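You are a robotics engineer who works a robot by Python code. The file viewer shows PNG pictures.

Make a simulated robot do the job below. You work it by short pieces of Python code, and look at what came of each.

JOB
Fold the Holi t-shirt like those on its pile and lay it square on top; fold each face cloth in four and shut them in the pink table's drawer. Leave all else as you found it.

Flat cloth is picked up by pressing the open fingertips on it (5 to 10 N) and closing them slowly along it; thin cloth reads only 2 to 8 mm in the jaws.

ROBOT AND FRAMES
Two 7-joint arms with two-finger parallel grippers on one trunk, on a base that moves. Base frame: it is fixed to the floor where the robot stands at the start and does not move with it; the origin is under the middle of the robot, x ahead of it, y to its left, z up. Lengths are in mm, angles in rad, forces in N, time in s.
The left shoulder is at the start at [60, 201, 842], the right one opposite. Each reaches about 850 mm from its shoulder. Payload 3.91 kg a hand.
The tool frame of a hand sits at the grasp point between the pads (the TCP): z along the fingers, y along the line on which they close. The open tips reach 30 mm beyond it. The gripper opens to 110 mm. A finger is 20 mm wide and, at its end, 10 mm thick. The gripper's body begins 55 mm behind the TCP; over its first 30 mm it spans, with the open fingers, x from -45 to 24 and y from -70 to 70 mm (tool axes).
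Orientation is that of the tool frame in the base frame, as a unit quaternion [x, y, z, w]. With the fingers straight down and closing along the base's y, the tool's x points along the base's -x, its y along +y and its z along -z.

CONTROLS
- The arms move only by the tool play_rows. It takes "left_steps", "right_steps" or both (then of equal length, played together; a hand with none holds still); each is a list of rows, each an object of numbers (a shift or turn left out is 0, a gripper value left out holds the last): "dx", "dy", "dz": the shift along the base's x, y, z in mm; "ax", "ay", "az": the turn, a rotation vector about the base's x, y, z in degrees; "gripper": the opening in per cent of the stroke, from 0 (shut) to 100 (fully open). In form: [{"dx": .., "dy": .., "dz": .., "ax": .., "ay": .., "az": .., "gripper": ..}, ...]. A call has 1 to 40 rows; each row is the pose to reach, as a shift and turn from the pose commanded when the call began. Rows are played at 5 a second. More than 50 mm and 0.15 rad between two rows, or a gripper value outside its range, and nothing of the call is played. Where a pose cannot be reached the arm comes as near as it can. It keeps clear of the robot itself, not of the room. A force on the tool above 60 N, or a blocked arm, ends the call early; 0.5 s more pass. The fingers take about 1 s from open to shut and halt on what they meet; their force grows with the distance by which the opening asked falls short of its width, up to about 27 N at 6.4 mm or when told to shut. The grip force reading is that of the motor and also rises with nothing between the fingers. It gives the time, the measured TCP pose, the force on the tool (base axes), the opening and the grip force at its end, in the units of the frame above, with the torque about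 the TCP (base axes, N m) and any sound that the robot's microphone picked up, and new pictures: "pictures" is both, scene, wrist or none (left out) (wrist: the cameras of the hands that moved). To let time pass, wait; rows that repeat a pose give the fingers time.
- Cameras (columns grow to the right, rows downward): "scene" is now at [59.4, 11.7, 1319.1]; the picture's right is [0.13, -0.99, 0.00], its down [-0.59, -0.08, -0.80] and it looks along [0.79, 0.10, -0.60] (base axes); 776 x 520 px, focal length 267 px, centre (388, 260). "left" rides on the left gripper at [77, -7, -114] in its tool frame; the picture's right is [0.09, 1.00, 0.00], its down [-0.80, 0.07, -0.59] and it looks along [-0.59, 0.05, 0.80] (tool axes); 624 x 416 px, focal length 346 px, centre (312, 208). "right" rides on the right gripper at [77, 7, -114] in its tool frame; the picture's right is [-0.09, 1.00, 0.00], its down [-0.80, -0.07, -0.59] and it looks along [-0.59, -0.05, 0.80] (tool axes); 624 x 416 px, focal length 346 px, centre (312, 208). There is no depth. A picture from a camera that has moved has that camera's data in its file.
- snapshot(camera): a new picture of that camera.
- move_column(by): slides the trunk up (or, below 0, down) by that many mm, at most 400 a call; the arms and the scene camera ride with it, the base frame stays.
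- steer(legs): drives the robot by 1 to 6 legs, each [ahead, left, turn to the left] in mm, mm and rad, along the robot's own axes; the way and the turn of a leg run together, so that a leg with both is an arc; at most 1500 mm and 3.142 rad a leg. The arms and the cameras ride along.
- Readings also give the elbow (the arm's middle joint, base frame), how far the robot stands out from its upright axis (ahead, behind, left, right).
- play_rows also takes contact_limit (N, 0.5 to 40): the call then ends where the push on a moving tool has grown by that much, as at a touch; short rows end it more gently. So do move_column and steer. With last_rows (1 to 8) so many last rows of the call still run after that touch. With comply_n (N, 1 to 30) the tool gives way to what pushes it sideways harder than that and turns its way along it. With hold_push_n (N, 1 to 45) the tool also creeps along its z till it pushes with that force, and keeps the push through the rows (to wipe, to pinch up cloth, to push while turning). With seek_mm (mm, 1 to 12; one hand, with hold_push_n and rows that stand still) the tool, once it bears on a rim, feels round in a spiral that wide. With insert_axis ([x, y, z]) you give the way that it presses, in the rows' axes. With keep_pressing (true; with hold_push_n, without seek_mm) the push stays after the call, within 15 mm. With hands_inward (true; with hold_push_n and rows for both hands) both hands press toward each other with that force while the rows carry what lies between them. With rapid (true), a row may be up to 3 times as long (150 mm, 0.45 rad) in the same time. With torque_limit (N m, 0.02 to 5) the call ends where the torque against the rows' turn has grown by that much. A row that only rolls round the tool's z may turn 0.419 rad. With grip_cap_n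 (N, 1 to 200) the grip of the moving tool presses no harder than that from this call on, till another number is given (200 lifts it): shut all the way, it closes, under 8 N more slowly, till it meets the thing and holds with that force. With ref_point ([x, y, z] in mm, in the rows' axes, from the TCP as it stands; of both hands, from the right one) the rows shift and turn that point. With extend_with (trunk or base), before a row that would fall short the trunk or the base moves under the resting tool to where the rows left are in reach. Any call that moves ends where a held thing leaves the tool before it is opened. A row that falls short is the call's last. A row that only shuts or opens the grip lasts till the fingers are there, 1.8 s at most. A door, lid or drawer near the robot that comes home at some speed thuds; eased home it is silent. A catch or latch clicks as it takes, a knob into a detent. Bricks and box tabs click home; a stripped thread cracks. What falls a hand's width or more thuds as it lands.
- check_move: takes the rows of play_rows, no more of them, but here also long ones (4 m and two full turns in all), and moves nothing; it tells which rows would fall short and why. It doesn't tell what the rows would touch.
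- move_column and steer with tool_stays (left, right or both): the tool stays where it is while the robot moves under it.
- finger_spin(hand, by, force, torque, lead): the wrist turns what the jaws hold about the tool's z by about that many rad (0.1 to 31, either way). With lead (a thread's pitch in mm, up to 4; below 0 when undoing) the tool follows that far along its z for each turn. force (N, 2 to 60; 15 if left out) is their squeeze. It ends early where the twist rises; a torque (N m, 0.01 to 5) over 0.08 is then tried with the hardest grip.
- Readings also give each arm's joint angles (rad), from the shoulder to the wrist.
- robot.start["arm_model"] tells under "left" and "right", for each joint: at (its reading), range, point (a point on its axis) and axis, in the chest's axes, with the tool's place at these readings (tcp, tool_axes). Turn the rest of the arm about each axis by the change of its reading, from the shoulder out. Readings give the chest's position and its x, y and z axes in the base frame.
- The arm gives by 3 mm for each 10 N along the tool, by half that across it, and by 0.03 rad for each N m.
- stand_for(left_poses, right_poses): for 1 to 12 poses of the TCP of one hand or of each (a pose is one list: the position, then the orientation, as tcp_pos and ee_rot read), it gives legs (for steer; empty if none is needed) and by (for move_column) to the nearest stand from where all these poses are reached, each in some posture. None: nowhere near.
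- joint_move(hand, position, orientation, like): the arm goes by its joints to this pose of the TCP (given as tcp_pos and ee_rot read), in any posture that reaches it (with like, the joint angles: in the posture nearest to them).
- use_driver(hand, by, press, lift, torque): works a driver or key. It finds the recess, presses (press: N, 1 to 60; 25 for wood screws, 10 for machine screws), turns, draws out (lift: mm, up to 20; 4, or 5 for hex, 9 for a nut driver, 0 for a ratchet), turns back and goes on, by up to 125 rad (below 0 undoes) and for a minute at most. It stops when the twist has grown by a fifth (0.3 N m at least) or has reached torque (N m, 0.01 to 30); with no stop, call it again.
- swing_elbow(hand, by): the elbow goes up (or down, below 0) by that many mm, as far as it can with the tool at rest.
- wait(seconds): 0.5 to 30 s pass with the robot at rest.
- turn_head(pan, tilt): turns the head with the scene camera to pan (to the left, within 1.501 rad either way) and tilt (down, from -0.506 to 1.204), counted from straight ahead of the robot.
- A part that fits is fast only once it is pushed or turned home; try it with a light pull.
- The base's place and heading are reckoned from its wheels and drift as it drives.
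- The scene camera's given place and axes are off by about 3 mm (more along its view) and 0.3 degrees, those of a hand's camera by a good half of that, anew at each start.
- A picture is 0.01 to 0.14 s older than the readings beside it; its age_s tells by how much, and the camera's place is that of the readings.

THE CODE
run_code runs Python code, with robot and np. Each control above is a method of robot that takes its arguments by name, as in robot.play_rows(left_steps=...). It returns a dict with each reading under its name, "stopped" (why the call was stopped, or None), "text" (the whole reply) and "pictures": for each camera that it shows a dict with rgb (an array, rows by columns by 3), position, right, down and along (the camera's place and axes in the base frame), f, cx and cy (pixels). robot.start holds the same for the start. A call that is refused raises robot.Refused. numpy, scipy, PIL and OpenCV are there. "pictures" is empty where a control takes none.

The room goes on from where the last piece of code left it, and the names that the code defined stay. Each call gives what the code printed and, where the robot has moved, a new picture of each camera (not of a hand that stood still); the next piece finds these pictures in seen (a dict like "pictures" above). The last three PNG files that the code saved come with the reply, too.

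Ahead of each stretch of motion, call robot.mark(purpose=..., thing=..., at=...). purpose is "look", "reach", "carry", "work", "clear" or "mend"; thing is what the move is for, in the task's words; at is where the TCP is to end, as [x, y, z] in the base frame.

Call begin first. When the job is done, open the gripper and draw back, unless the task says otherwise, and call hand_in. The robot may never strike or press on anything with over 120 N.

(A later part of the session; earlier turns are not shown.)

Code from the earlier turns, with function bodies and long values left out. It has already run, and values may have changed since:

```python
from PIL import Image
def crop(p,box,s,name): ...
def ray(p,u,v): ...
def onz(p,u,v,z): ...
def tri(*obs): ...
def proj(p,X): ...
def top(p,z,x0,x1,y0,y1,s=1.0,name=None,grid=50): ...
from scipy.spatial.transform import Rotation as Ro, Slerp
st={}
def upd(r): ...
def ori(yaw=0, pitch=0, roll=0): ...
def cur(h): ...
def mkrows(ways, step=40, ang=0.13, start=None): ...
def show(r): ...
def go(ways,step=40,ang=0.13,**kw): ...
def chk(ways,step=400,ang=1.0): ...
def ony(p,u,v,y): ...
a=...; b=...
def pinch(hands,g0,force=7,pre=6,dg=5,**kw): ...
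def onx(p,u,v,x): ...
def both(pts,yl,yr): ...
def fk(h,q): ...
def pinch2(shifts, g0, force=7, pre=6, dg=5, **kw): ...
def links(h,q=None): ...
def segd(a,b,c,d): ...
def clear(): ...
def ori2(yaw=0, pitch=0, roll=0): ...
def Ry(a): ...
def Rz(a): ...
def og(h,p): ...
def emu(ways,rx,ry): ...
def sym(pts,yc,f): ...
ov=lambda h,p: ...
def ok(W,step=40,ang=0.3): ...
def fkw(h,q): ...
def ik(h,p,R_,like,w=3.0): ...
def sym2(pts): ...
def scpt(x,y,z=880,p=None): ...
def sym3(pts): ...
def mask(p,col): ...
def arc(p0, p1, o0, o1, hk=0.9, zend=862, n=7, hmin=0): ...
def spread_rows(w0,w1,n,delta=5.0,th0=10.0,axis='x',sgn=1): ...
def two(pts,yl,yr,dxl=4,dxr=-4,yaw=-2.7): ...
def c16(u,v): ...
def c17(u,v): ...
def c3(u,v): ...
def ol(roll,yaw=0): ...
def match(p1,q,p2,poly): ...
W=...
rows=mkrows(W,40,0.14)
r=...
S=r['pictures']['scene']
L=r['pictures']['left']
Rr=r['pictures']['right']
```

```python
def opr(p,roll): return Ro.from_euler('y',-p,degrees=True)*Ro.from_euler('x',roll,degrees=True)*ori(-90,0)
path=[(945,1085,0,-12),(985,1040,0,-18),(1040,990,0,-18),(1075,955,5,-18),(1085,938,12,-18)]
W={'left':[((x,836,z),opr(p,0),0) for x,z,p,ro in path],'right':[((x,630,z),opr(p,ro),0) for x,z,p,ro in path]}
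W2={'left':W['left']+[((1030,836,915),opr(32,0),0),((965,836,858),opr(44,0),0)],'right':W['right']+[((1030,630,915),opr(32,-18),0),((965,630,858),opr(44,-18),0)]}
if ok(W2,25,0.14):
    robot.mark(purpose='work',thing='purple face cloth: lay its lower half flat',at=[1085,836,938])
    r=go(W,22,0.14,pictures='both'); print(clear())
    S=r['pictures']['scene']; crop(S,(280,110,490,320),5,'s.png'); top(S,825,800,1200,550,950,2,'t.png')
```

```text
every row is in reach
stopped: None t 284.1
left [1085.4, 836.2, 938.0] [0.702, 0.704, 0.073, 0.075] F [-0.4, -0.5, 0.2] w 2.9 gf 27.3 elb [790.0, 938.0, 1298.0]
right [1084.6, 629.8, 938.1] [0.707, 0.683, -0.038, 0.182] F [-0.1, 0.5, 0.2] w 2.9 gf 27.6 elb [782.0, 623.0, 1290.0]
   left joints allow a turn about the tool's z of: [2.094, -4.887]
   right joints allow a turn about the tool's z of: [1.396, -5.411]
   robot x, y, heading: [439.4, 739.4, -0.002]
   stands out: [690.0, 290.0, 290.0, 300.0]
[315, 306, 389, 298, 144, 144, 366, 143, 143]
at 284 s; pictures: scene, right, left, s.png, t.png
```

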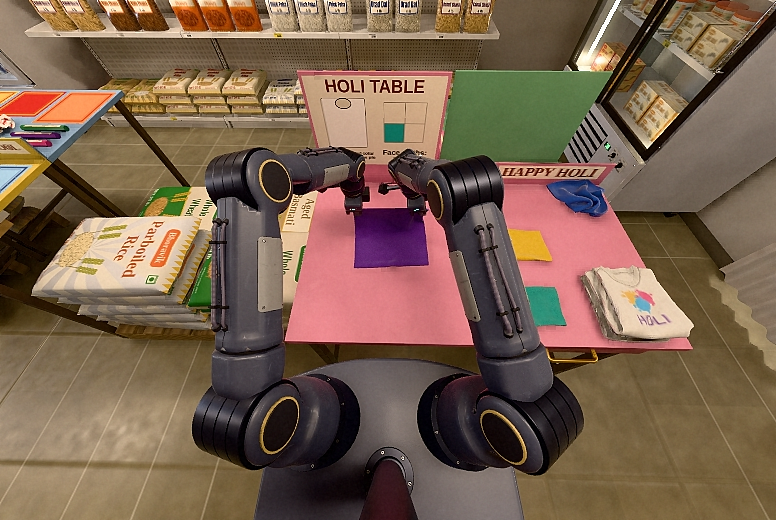

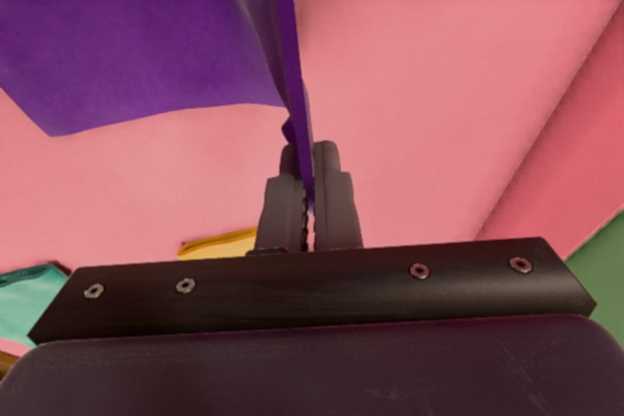

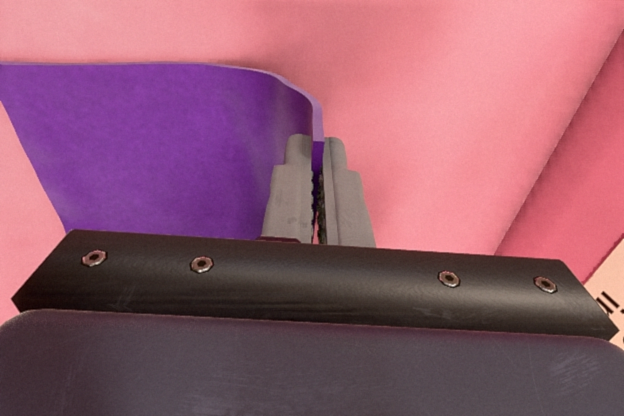

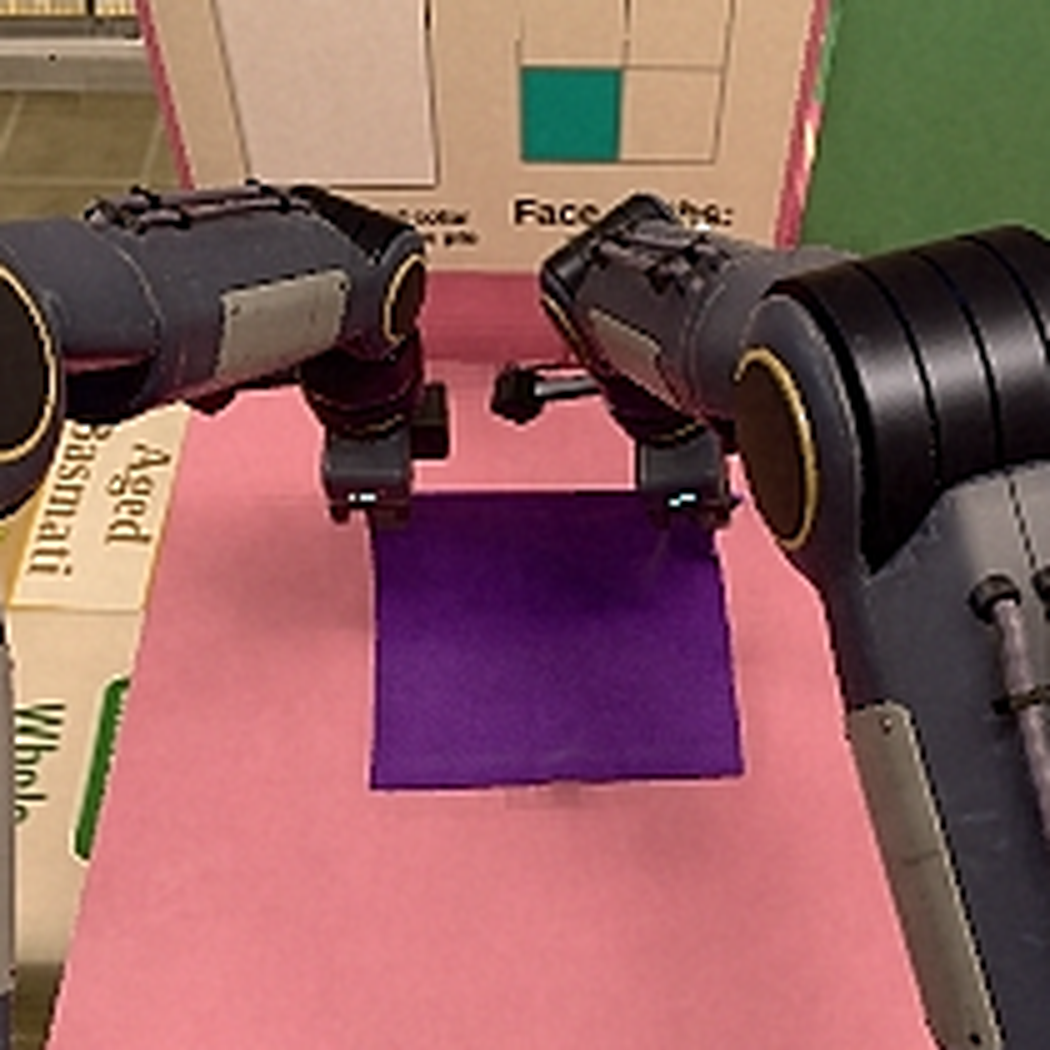

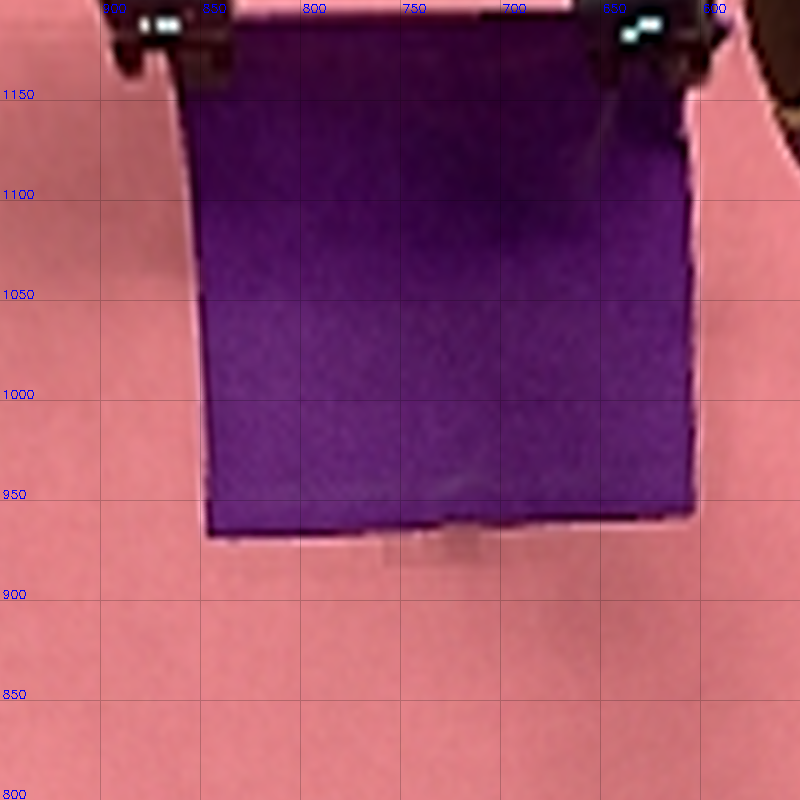

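```python
path=[(1040,932,24,835,629,3),(990,906,35,833,628,7),(955,876,42,832,627,10),(937,857,44,831,627,11)]
W={'left':[((x,yl,z),opr(p,0),0) for x,z,p,yl,yr,d in path],'right':[((x+d,yr,z),opr(p,-18),0) for x,z,p,yl,yr,d in path]}
if ok(W,22,0.14):
    robot.mark(purpose='work',thing='purple face cloth: first fold',at=[937,831,857])
    r=go(W,20,0.12,pictures='both'); print(clear(),st['left_joint angles'],st['right_joint angles'])
    S=r['pictures']['scene']; crop(S,(280,140,490,350),5,'s.png'); top(S,828,800,1200,550,950,2,'t.png')
```

```text
every row is in reach
stopped: None t 288.1
left [935.7, 831.0, 856.8] [0.655, 0.656, 0.265, 0.266] F [-0.1, 0.1, -0.3] w 2.9 gf 26.9 elb [797.0, 975.0, 1282.0]
right [948.1, 626.9, 856.1] [0.686, 0.609, 0.16, 0.365] F [-0.5, -0.6, 0.4] w 2.9 gf 27.3 elb [638.0, 829.0, 1217.0]
   left joints allow a turn about the tool's z of: [0.175, -3.316]
   right joints allow a turn about the tool's z of: [3.316, -0.524]
   robot x, y, heading: [439.4, 739.3, -0.002]
   stands out: [540.0, 290.0, 310.0, 290.0]
[127, 127, 373, 185, 119, 143, 261, 119, 142] [-0.066, 1.072, 0.15, 2.079, -2.571, 0.901, 0.942] [-1.154, 1.609, -0.977, 1.944, 0.037, -0.185, 2.588]
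at 288 s; pictures: scene, right, left, s.png, t.png
```

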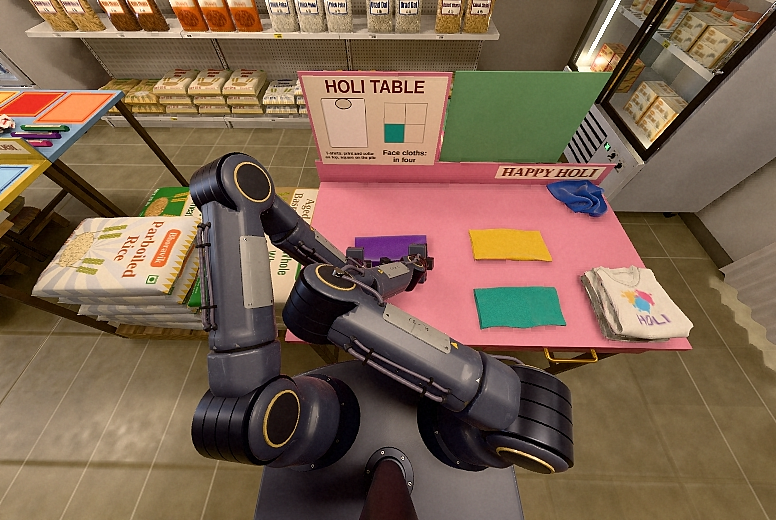

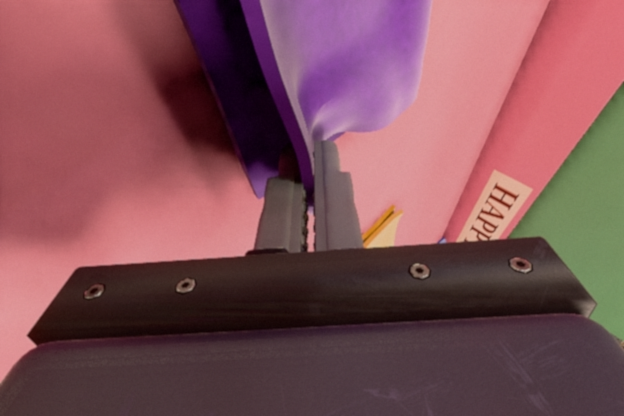

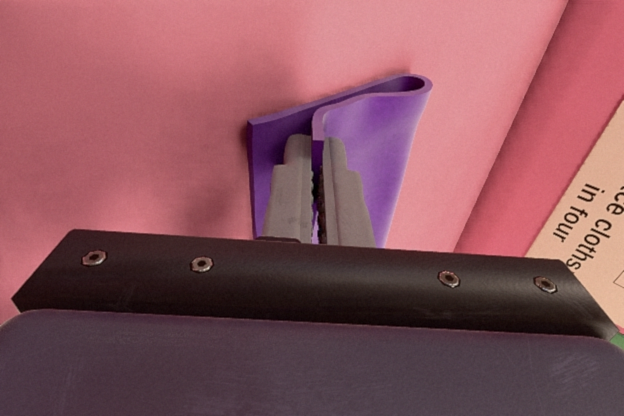

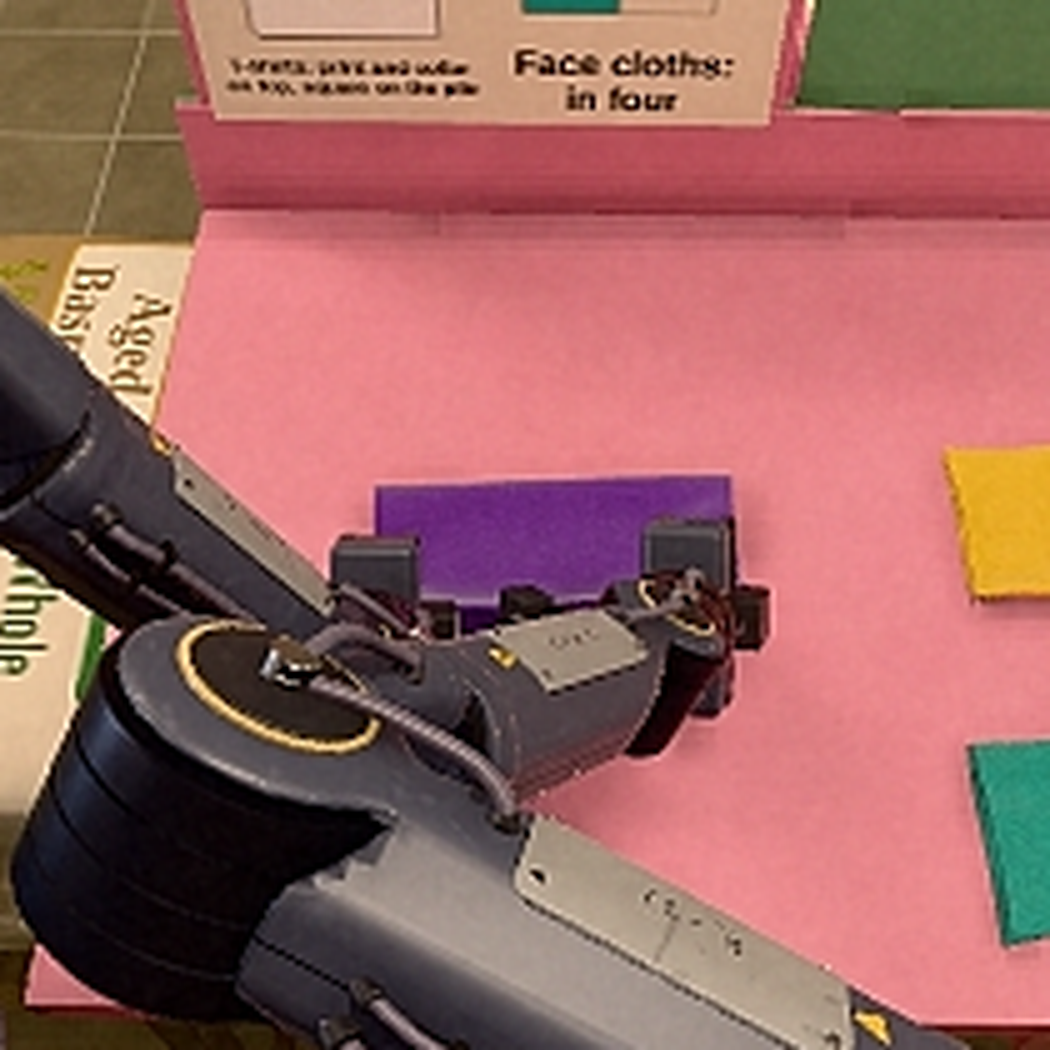

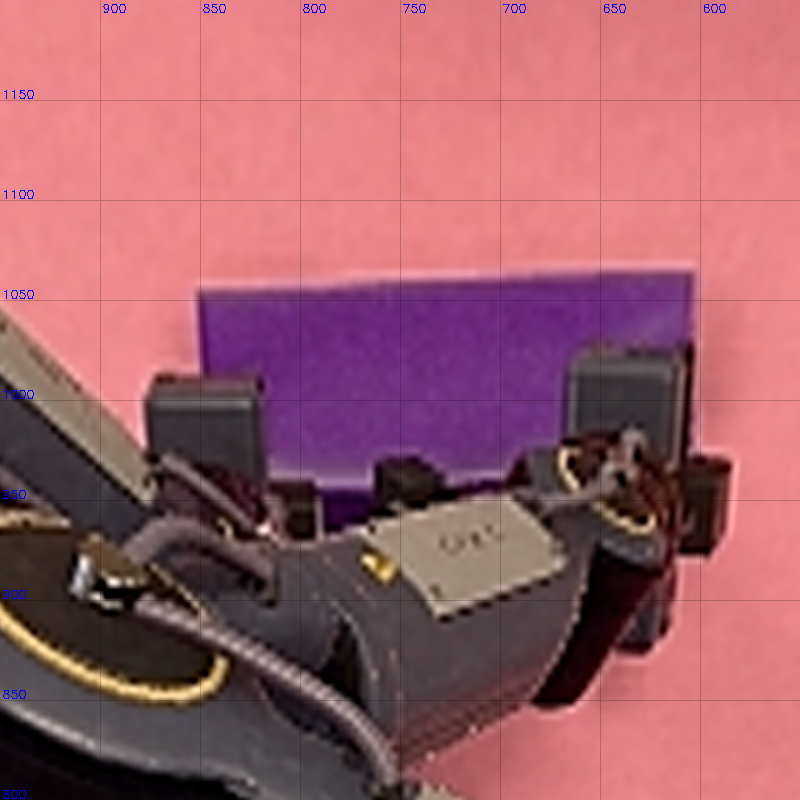

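```python
L=r['pictures']['left'];Rr=r['pictures']['right']
print(onz(L,249,122,825).round(),onz(Rr,255,197,825).round(), onz(L,430,82,830).round())
pl,ql=cur('left');pr,qr=cur('right')
W={'left':[(pl+[0,0,2],None,13,1),(pl+[0,0,4],None,13,1),(pl+[-28,0,26],None,13,12),(pl+[-30,15,80],opr(30,0),13,25)],
   'right':[(pr+[0,0,3],None,13,2),(pr+[0,0,5],None,13,1),(pr+[-28,4,27],None,13,12),(pr+[-30,-20,82],opr(30,-6),13,25)]}
if ok(W,22,0.14):
    robot.mark(purpose='clear',thing='purple face cloth',at=[float(v) for v in pl+[-30,15,80]])
    r=go(W,20,0.12,pictures='both'); print(clear(),st['left_joint angles'],st['right_joint angles'])
    S=r['pictures']['scene']; top(S,828,800,1200,550,950,2,'t.png')
```

```text
[929. 851. 825.] [939. 606. 825.] [1063.  849.  830.]
every row is in reach
stopped: None t 291.2
left [905.4, 846.1, 936.6] [0.683, 0.683, 0.185, 0.182] F [-0.3, -0.1, -0.2] w 14.0 gf 0.0 elb [712.0, 977.1, 1383.0]
right [918.4, 606.9, 938.0] [0.694, 0.671, 0.146, 0.216] F [-0.3, -0.2, 0.4] w 14.0 gf 0.1 elb [666.0, 665.0, 1387.0]
   left joints allow a turn about the tool's z of: [4.538, -2.793]
   right joints allow a turn about the tool's z of: [2.618, -6.283]
   robot x, y, heading: [439.4, 739.3, -0.002]
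   stands out: [510.0, 290.0, 310.0, 300.0]
[309, 309, 413, 293, 215, 218, 344, 215, 218] [-0.244, 0.698, 0.038, 2.14, -1.89, 0.485, 0.415] [-0.916, 0.922, -0.813, 2.091, -0.339, -0.024, 2.307]
at 291 s; pictures: scene, right, left, t.png
```

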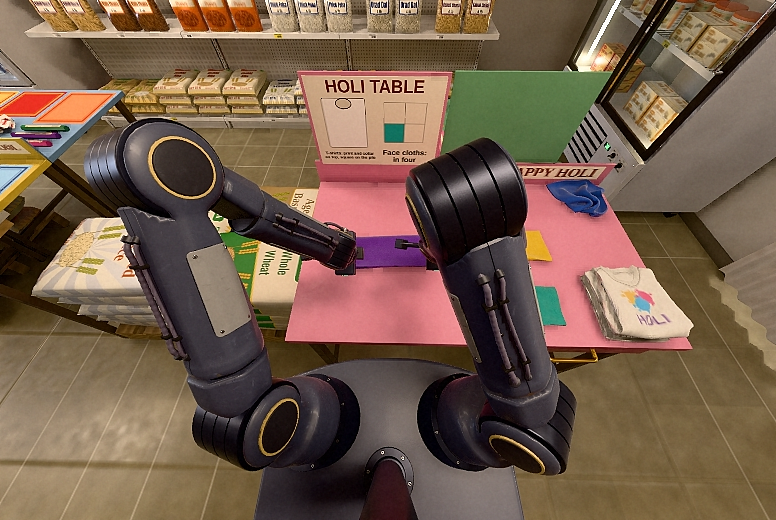

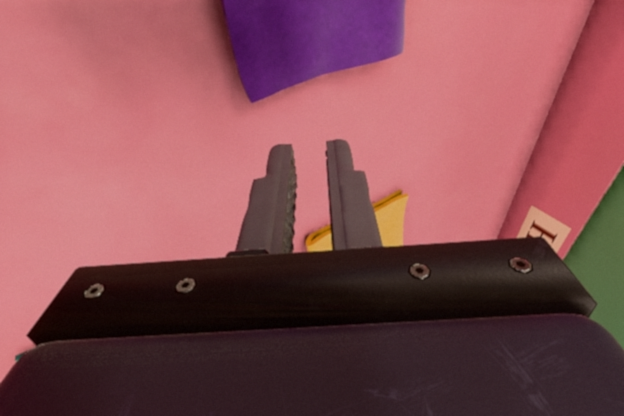

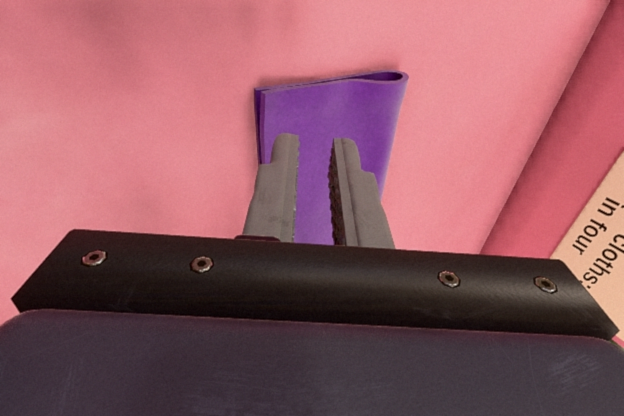

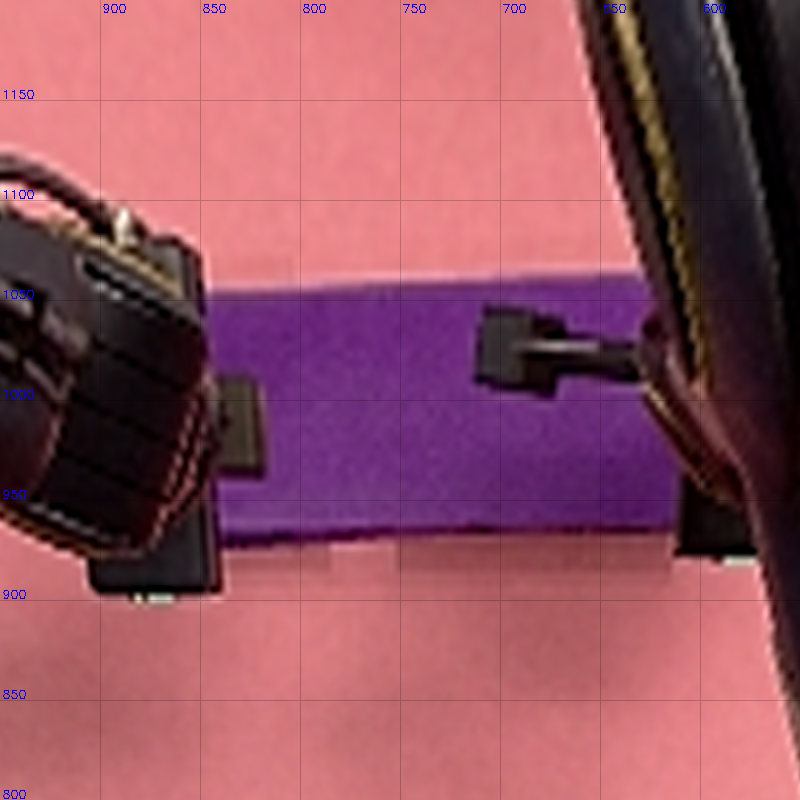

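```python
S=r['pictures']['scene']; crop(S,(530,165,630,235),10,'s.png'); top(S,835,1100,1400,-180,170,3,'t.png')
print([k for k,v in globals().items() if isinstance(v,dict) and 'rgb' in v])
```

```text
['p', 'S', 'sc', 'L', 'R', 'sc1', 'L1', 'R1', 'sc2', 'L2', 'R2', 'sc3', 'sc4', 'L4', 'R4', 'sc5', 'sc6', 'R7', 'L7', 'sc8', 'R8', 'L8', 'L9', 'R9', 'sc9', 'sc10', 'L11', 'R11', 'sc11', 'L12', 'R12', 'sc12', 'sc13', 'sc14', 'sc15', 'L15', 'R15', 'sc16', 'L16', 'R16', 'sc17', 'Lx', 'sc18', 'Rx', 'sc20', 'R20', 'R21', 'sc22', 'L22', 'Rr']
at 291 s; pictures: s.png, t.png
```

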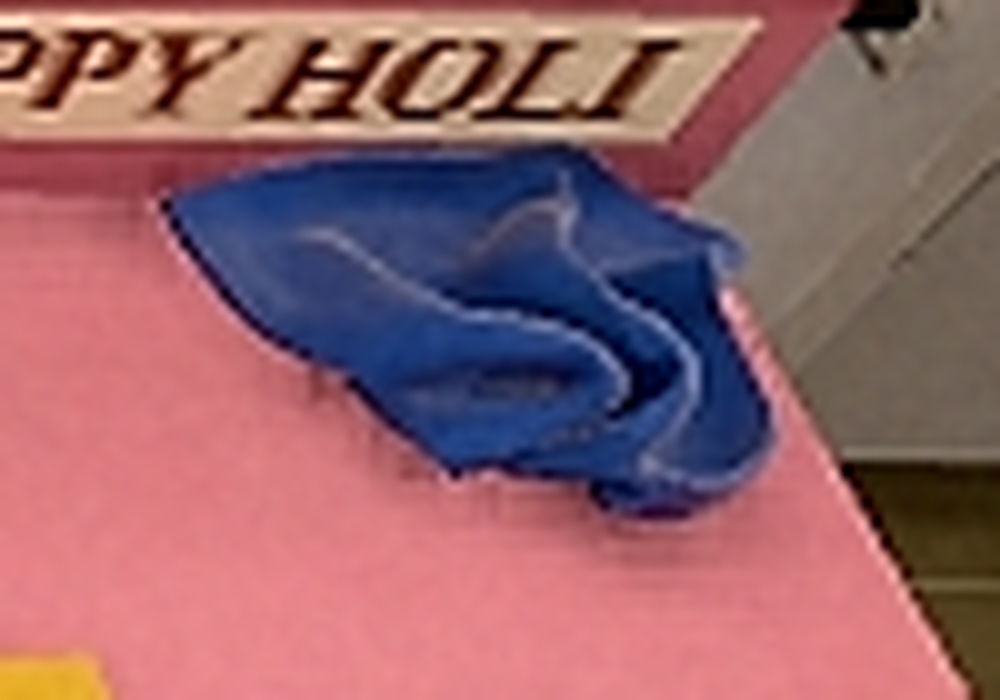

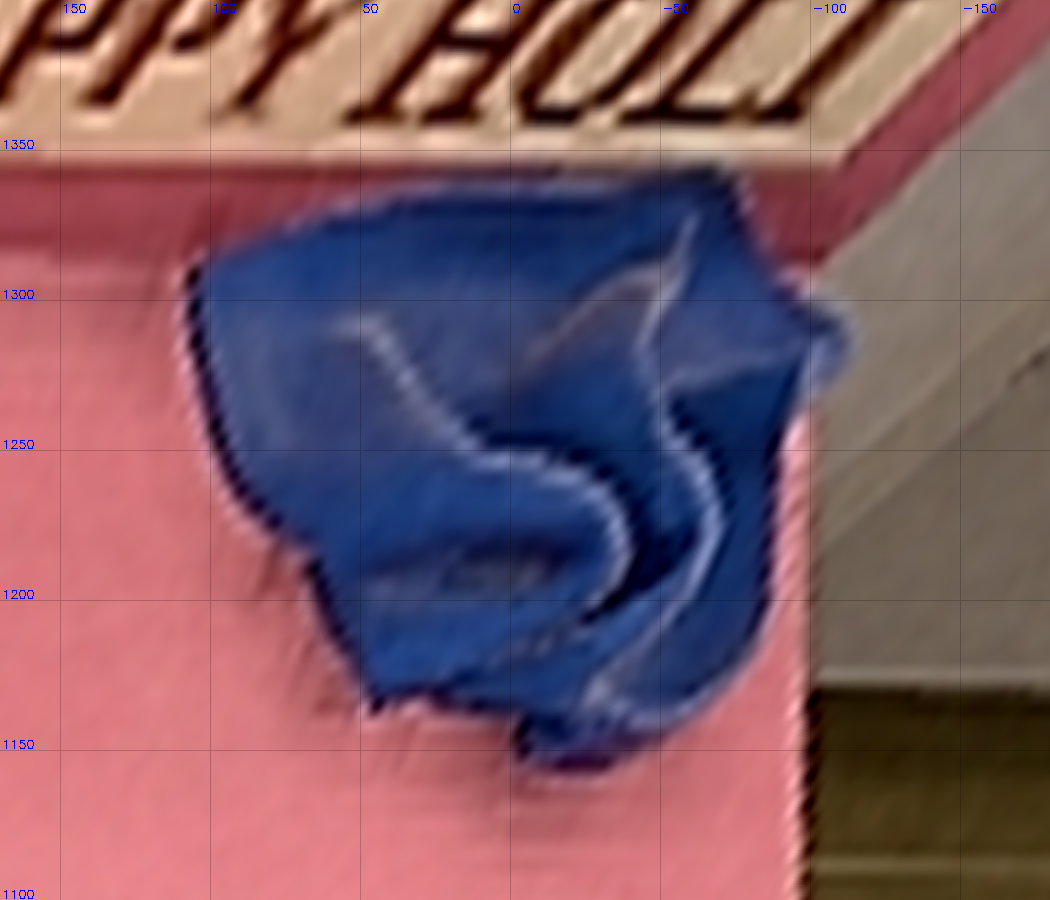

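```python
scA=S
W={'left':[((900,900,1000),ori(-90,10),32),((880,990,1060),ori(-90,0),32)],
   'right':[((960,550,1000),ori(-90,30),32),((1000,480,1040),ori(-90,35),32)]}
if ok(W,40,0.14):
    robot.mark(purpose='reach',thing='blue face cloth',at=[1000,-110,1040])
    r=go(W,40,0.14); print(clear(),st['left_joint angles'],st['right_joint angles'])
    r=upd(robot.steer(legs=[[0,-590,0]])); show(r)
    S=r['pictures']['scene']; scB=S
    u,v=proj(S,(1240,0,835)); crop(S,(int(u)-55,int(v)-40,int(u)+55,int(v)+40),10,'s.png'); print(int(u)-55,int(v)-40)
```

```text
every row is in reach
stopped: None t 293.6
left [880.9, 989.2, 1060.2] [0.706, 0.708, -0.001, 0.003] F [-0.3, 0.2, 0.1] w 35.0 gf 0.0 elb [614.0, 1076.0, 1408.0]
right [999.6, 479.7, 1039.7] [0.673, 0.676, 0.212, 0.213] F [-0.4, -0.5, 0.2] w 35.0 gf 0.0 elb [649.0, 461.0, 1418.0]
   left joints allow a turn about the tool's z of: [1.92, -4.538]
   right joints allow a turn about the tool's z of: [2.618, -5.411]
   robot x, y, heading: [439.4, 739.3, -0.002]
   stands out: [600.0, 290.0, 410.0, 330.0]
[403, 563, 600, 564, 514, 514, 577, 510, 510] [0.279, 0.354, 0.349, 1.791, -0.529, 1.091, -1.257] [-0.22, 0.461, -0.354, 1.85, -0.456, 0.232, 1.82]
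stopped: None t 296.8
left [881.6, 397.3, 1060.6] [0.705, 0.71, 0.0, 0.002] F [-0.6, -0.2, -0.1] w 35.0 gf 0.0 elb [614.0, 485.0, 1408.0]
right [1003.5, -110.9, 1039.4] [0.672, 0.677, 0.214, 0.211] F [-0.5, -0.6, 0.2] w 35.0 gf 0.1 elb [653.0, -130.0, 1418.0]
   robot x, y, heading: [444.8, 143.9, 0.009]
   stands out: [600.0, 290.0, 410.0, 330.0]
371 158
at 297 s; pictures: scene, right, left, s.png
```

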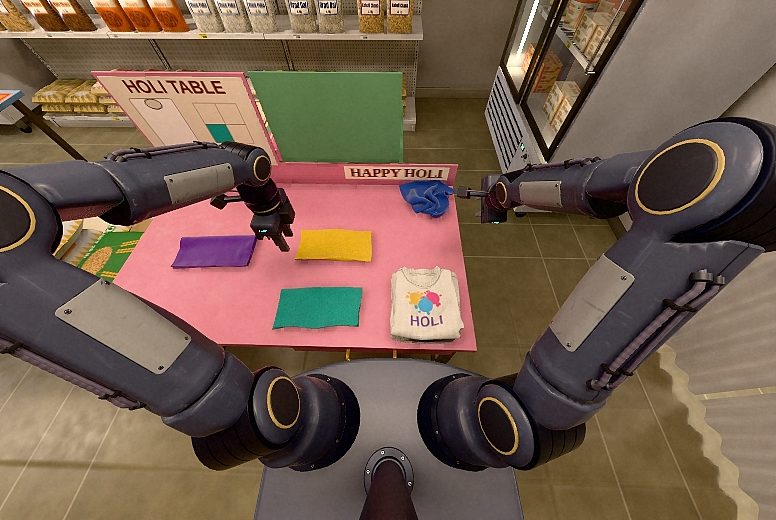

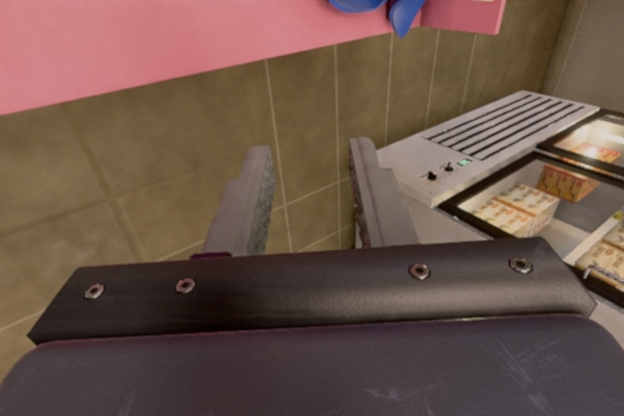

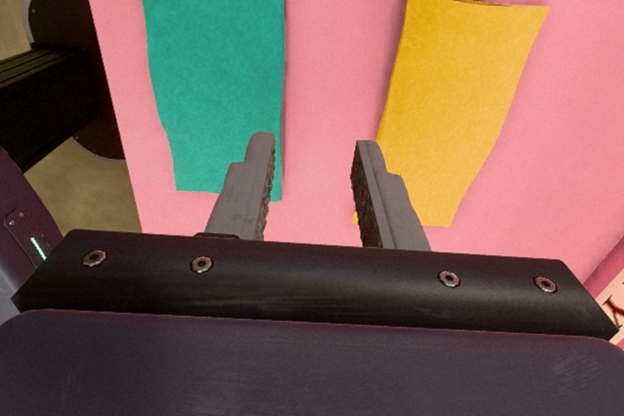

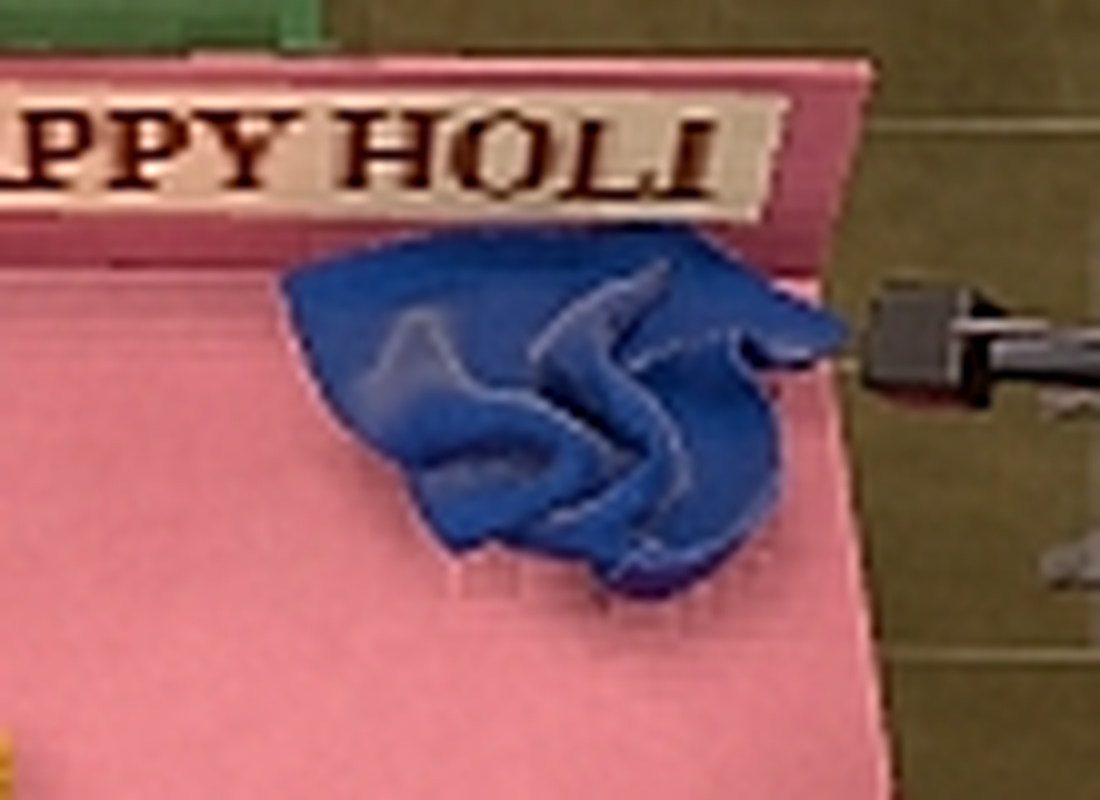

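```python
RB=r['pictures']['right']
a=lambda u,v:(scA,530+u/10,165+v/10); b=lambda u,v:(scB,371+u/10,158+v/10)
for n,(p1,p2) in dict(N=((452,478),(455,552)),R=((748,255),(848,335)),L=((163,205),(283,278)),M=((590,490),(590,570)),notch=((350,375),(405,468)),back=((570,147),(690,228)),tablecorner=((692,200),(820,280))).items():
    X,e=tri(a(*p1),b(*p2)); print(n,X.round(),np.round(e,1))
print(tri(b(848,335),(RB,402,38)))
crop(RB,(300,0,520,70),5,'r.png')
for nm in ['sc','sc1','sc2','sc3','sc4','sc5','sc6','sc8','sc9','sc10','sc11','sc12','sc13','sc14','sc15','sc16','R','R1','R2','R4','R7','R8','R9','R11','R12','R15','R16','L1','L2','L4','L7','L8','L9','L11','L12']:
    p=globals()[nm]; u,v=proj(p,(1180,30,835)); d=np.array([1180,30,835])-p['position']
    if d@p['along']>0 and 0<u<p['rgb'].shape[1] and 0<v<(p['rgb'].shape[0] if nm[0]=='s' else 240): print(nm,np.round(p['position']),round(u),round(v),round(np.linalg.norm(d)))
```

```text
Traceback (most recent call last):
  File "code102", line 1, in <module>
    RB=r['pictures']['right']
       ~~~~~~~~~~~~~^^^^^^^^^
KeyError: 'right'
at 297 s; pictures: none, as the robot has not moved
```

```python
RB=seen['right'] if 'right' in seen else robot.snapshot(camera='right')['pictures']['right']
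a=lambda u,v:(scA,530+u/10,165+v/10); b=lambda u,v:(scB,371+u/10,158+v/10)
for n,(p1,p2) in dict(N=((452,478),(455,552)),R=((748,255),(848,335)),L=((163,205),(283,278)),M=((590,490),(590,570)),notch=((350,375),(405,468)),back=((570,147),(690,228)),tablecorner=((692,200),(820,280))).items():
    X,e=tri(a(*p1),b(*p2)); print(n,X.round(),np.round(e,1))
print(tri(b(848,335),(RB,402,38)))
crop(RB,(300,0,520,70),5,'r.png')
for nm in ['sc','sc1','sc2','sc3','sc4','sc5','sc6','sc8','sc9','sc10','sc11','sc12','sc13','sc14','sc15','sc16','R','R1','R2','R4','R7','R8','R9','R11','R12','R15','R16','L1','L2','L4','L7','L8','L9','L11','L12']:
    p=globals()[nm]; u,v=proj(p,(1180,30,835)); d=np.array([1180,30,835])-p['position']
    if d@p['along']>0 and 0<u<p['rgb'].shape[1] and 0<v<(p['rgb'].shape[0] if nm[0]=='s' else 240): print(nm,np.round(p['position']),round(u),round(v),round(np.linalg.norm(d)))
```

```text
N [1169.   41.  829.] [0.2 0.2]
R [1286. -120.  828.] [1.3 1.3]
L [1314.  102.  829.] [0.2 0.2]
M [1163.   -9.  827.] [1.2 1.2]
notch [1222.   57.  823.] [3.8 3.8]
back [1333.  -61.  841.] [1.6 1.6]
tablecorner [1319. -114.  826.] [1.3 1.3]
(array([1313.4 , -129.78,  798.89]), [np.float64(1.3255288365155793), np.float64(1.3255288365156086)])
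sc [  59.   12. 1319.] 416 197 1221
sc1 [  60.   12. 1599.] 412 249 1356
sc2 [  43.    1. 1571.] 381 138 1354
sc3 [  41.   -0. 1571.] 381 138 1356
sc4 [ 485.  748. 1571.] 580 209 1240
sc5 [ 486.  748. 1571.] 580 209 1241
sc6 [ 489.  748. 1571.] 581 209 1239
sc8 [ 488.  749. 1571.] 581 209 1240
sc9 [ 488.  748. 1571.] 581 209 1239
sc10 [ 487.  610. 1571.] 543 209 1166
sc11 [ 224.  746. 1571.] 555 163 1403
sc12 [ 223.  745. 1571.] 555 163 1403
sc13 [ 224.  745. 1571.] 555 163 1403
sc14 [ 402.   44. 1571.] 391 193 1071
sc15 [ 403.   44. 1571.] 391 193 1071
sc16 [ 401.   44. 1571.] 391 193 1072
L12 [531. 962. 818.] 307 173 1136
at 297 s; pictures: r.png
```

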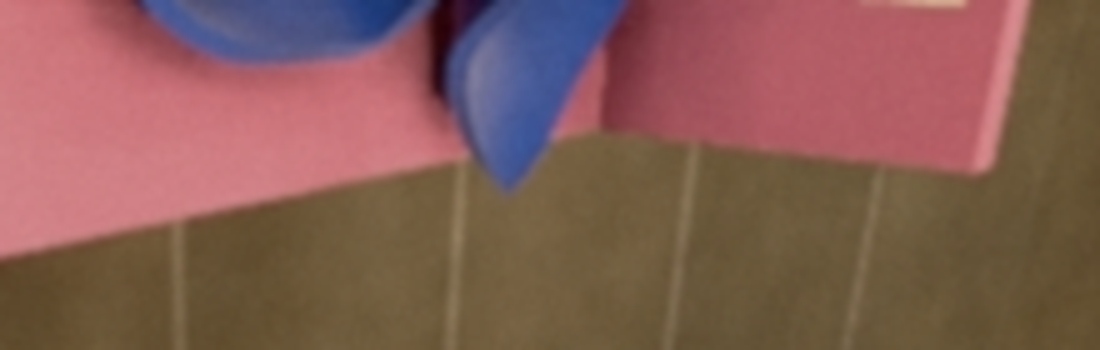

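```python
W={'right':[((1115,10,935),ori(-90,42),40)]}
if ok(W,40,0.14):
    robot.mark(purpose='reach',thing='blue face cloth',at=[1115,10,935])
    r=go(W,35,0.14,pictures='both'); RC=r['pictures']['right']; scC=r['pictures']['scene']
    crop(RC,(200,0,500,250),4,'r.png')
```

```text
every row is in reach
stopped: None t 299.1
left [881.6, 400.4, 1060.1] [0.705, 0.71, -0.001, 0.003] F [-0.4, 0.1, -0.1] w 35.0 gf 0.0 elb [614.0, 485.0, 1409.0]
right [1115.1, 10.6, 935.6] [0.659, 0.661, 0.252, 0.254] F [-0.6, -0.7, 0.2] w 44.0 gf 0.0 elb [768.0, 12.0, 1323.0]
   right joints allow a turn about the tool's z of: [2.793, -6.283]
   robot x, y, heading: [444.4, 140.3, 0.006]
   stands out: [710.0, 290.0, 410.0, 300.0]
at 299 s; pictures: scene, right, left, r.png
```

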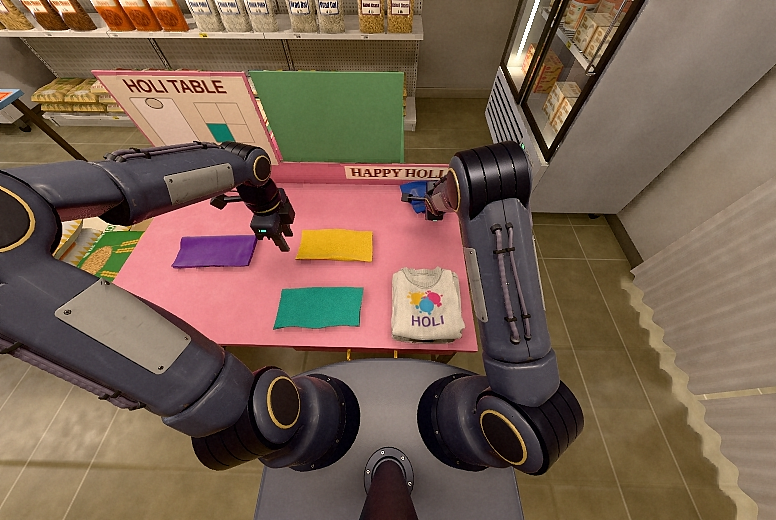

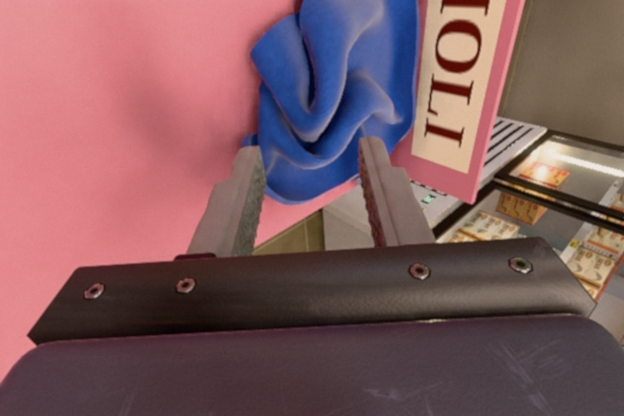

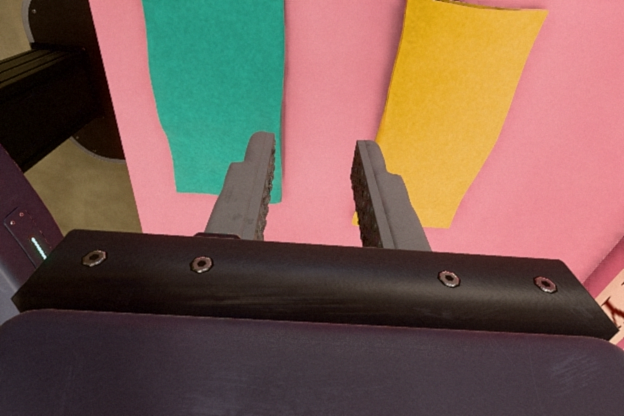

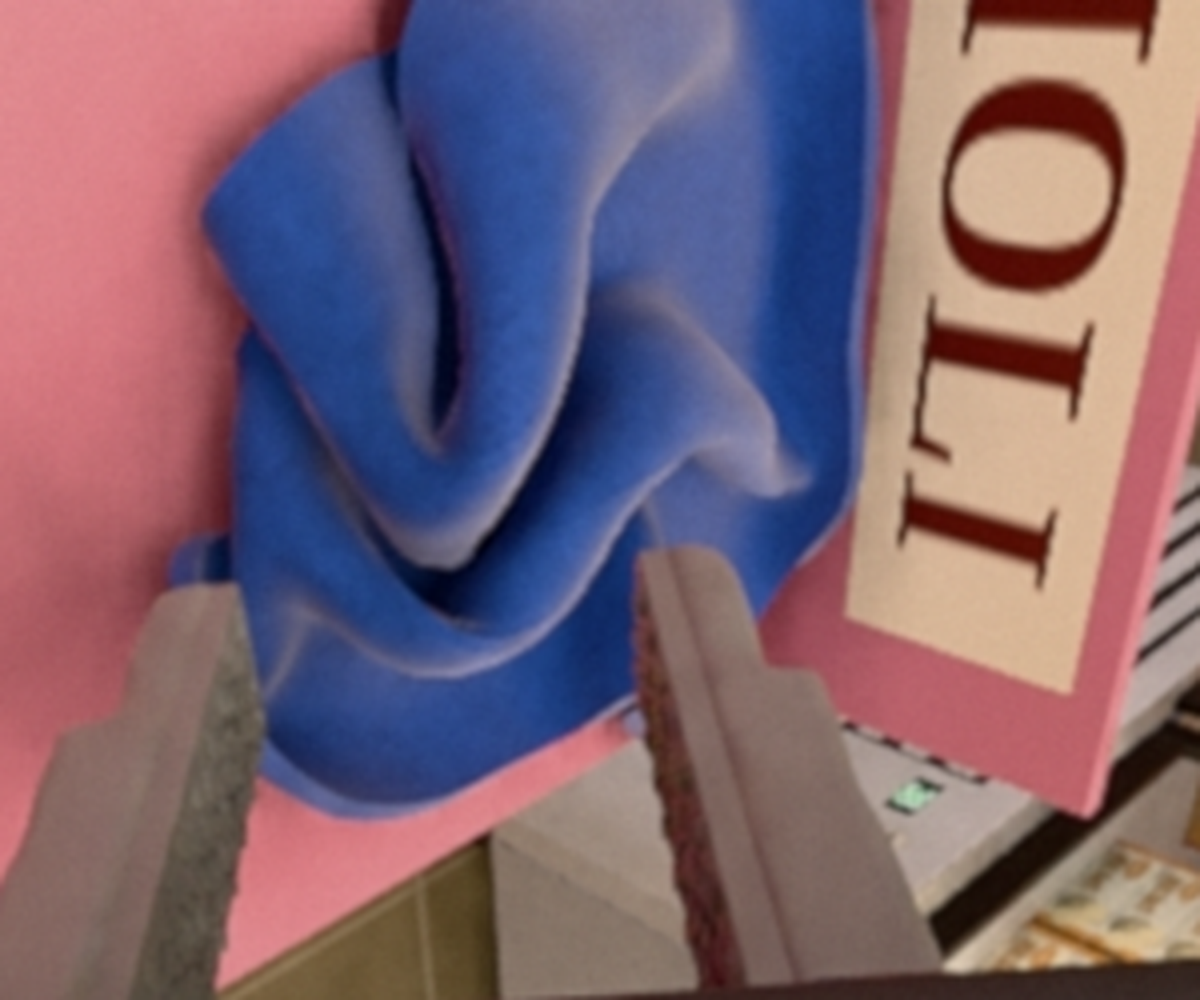

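```python
c=lambda u,v:(RC,200+u/4,v/4)
for n,(p1,p2,p3) in dict(N=((452,478),(455,552),(203,215)),notch=((350,375),(408,470),(392,55)),cross=((500,465),(497,540),(250,325)),M=((590,490),(590,570),(175,545)),peak=((655,462),(650,545),(298,605)),foldend=((625,405),(640,455),(450,570))).items():
    X,e=tri(a(*p1),b(*p2),c(*p3)); X2,e2=tri(b(*p2),c(*p3)); print(n,X.round(),np.round(e,1),X2.round(),np.round(e2,1))
for z in (825,830,835,840): print(z,onz(*c(203,215),z).round(),onz(*b(455,552),z).round(),onz(*a(452,478),z).round())
print(RC['position'])
im=Image.fromarray(RC['rgb']).crop((225,0,335,150)).resize((880,1200),Image.BICUBIC)
arr=np.array(im).astype(float); arr=255*(arr/255)**0.7; Image.fromarray(arr.astype(np.uint8)).rotate(90,expand=True).save('r.png')
```

```text
N [1166.   41.  830.] [1.4 0.9 2. ] [1159.   43.  838.] [0.8 0.8]
notch [1219.   56.  821.] [7.3 1.3 6. ] [1186.   60.  853.] [0.8 0.8]
cross [1168.   26.  835.] [1.5 0.5 2. ] [1162.   27.  842.] [0.5 0.5]
M [1152.   -5.  834.] [5.9 2.9 6.6] [1142.   -3.  844.] [3.3 3.3]
peak [1168.  -29.  834.] [3.  2.1 3.7] [1175.  -32.  824.] [1.6 1.6]
foldend [1198.  -28.  842.] [3.6 5.  1.4] [1197.  -27.  845.] [3.2 3.2]
825 [1167.   40.  825.] [1172.   40.  825.] [1172.   37.  825.]
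830 [1164.   41.  830.] [1167.   41.  830.] [1168.   42.  830.]
835 [1161.   43.  835.] [1162.   42.  835.] [1163.   47.  835.]
840 [1158.   44.  840.] [1158.   42.  840.] [1158.   51.  840.]
[1043.3   88.6 1025.8]
at 299 s; pictures: r.png
```

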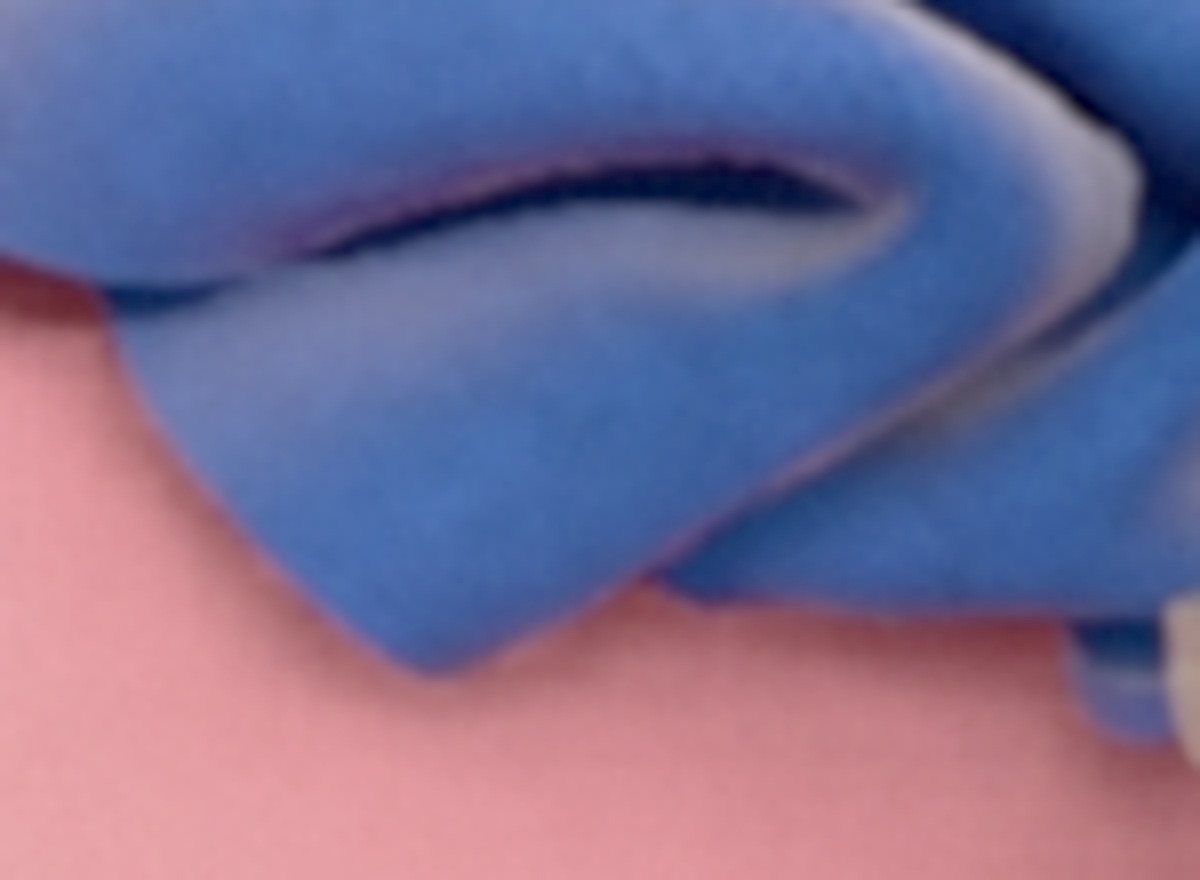

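```python
W={'right':[((1100,-25,885),ori(-90,50),40)]}
if ok(W,40,0.14):
    robot.mark(purpose='reach',thing='blue face cloth',at=[1100,-25,885])
    r=go(W,25,0.14,pictures='wrist'); RD=r['pictures']['right']
    crop(RD,(200,0,500,250),4,'r.png')
```

```text
every row is in reach
stopped: None t 300.8
left [881.6, 400.4, 1060.0] [0.705, 0.71, -0.001, 0.003] F [-0.5, 0.1, 0.0] w 35.0 gf 0.1 elb [614.0, 485.0, 1409.0]
right [1100.5, -23.3, 885.3] [0.641, 0.642, 0.297, 0.299] F [-0.6, -0.7, 0.5] w 44.0 gf 0.2 elb [787.0, 38.0, 1283.0]
   right joints allow a turn about the tool's z of: [3.84, -6.283]
   robot x, y, heading: [444.4, 140.3, 0.006]
   stands out: [700.0, 290.0, 410.0, 290.0]
at 301 s; pictures: scene, right, r.png
```

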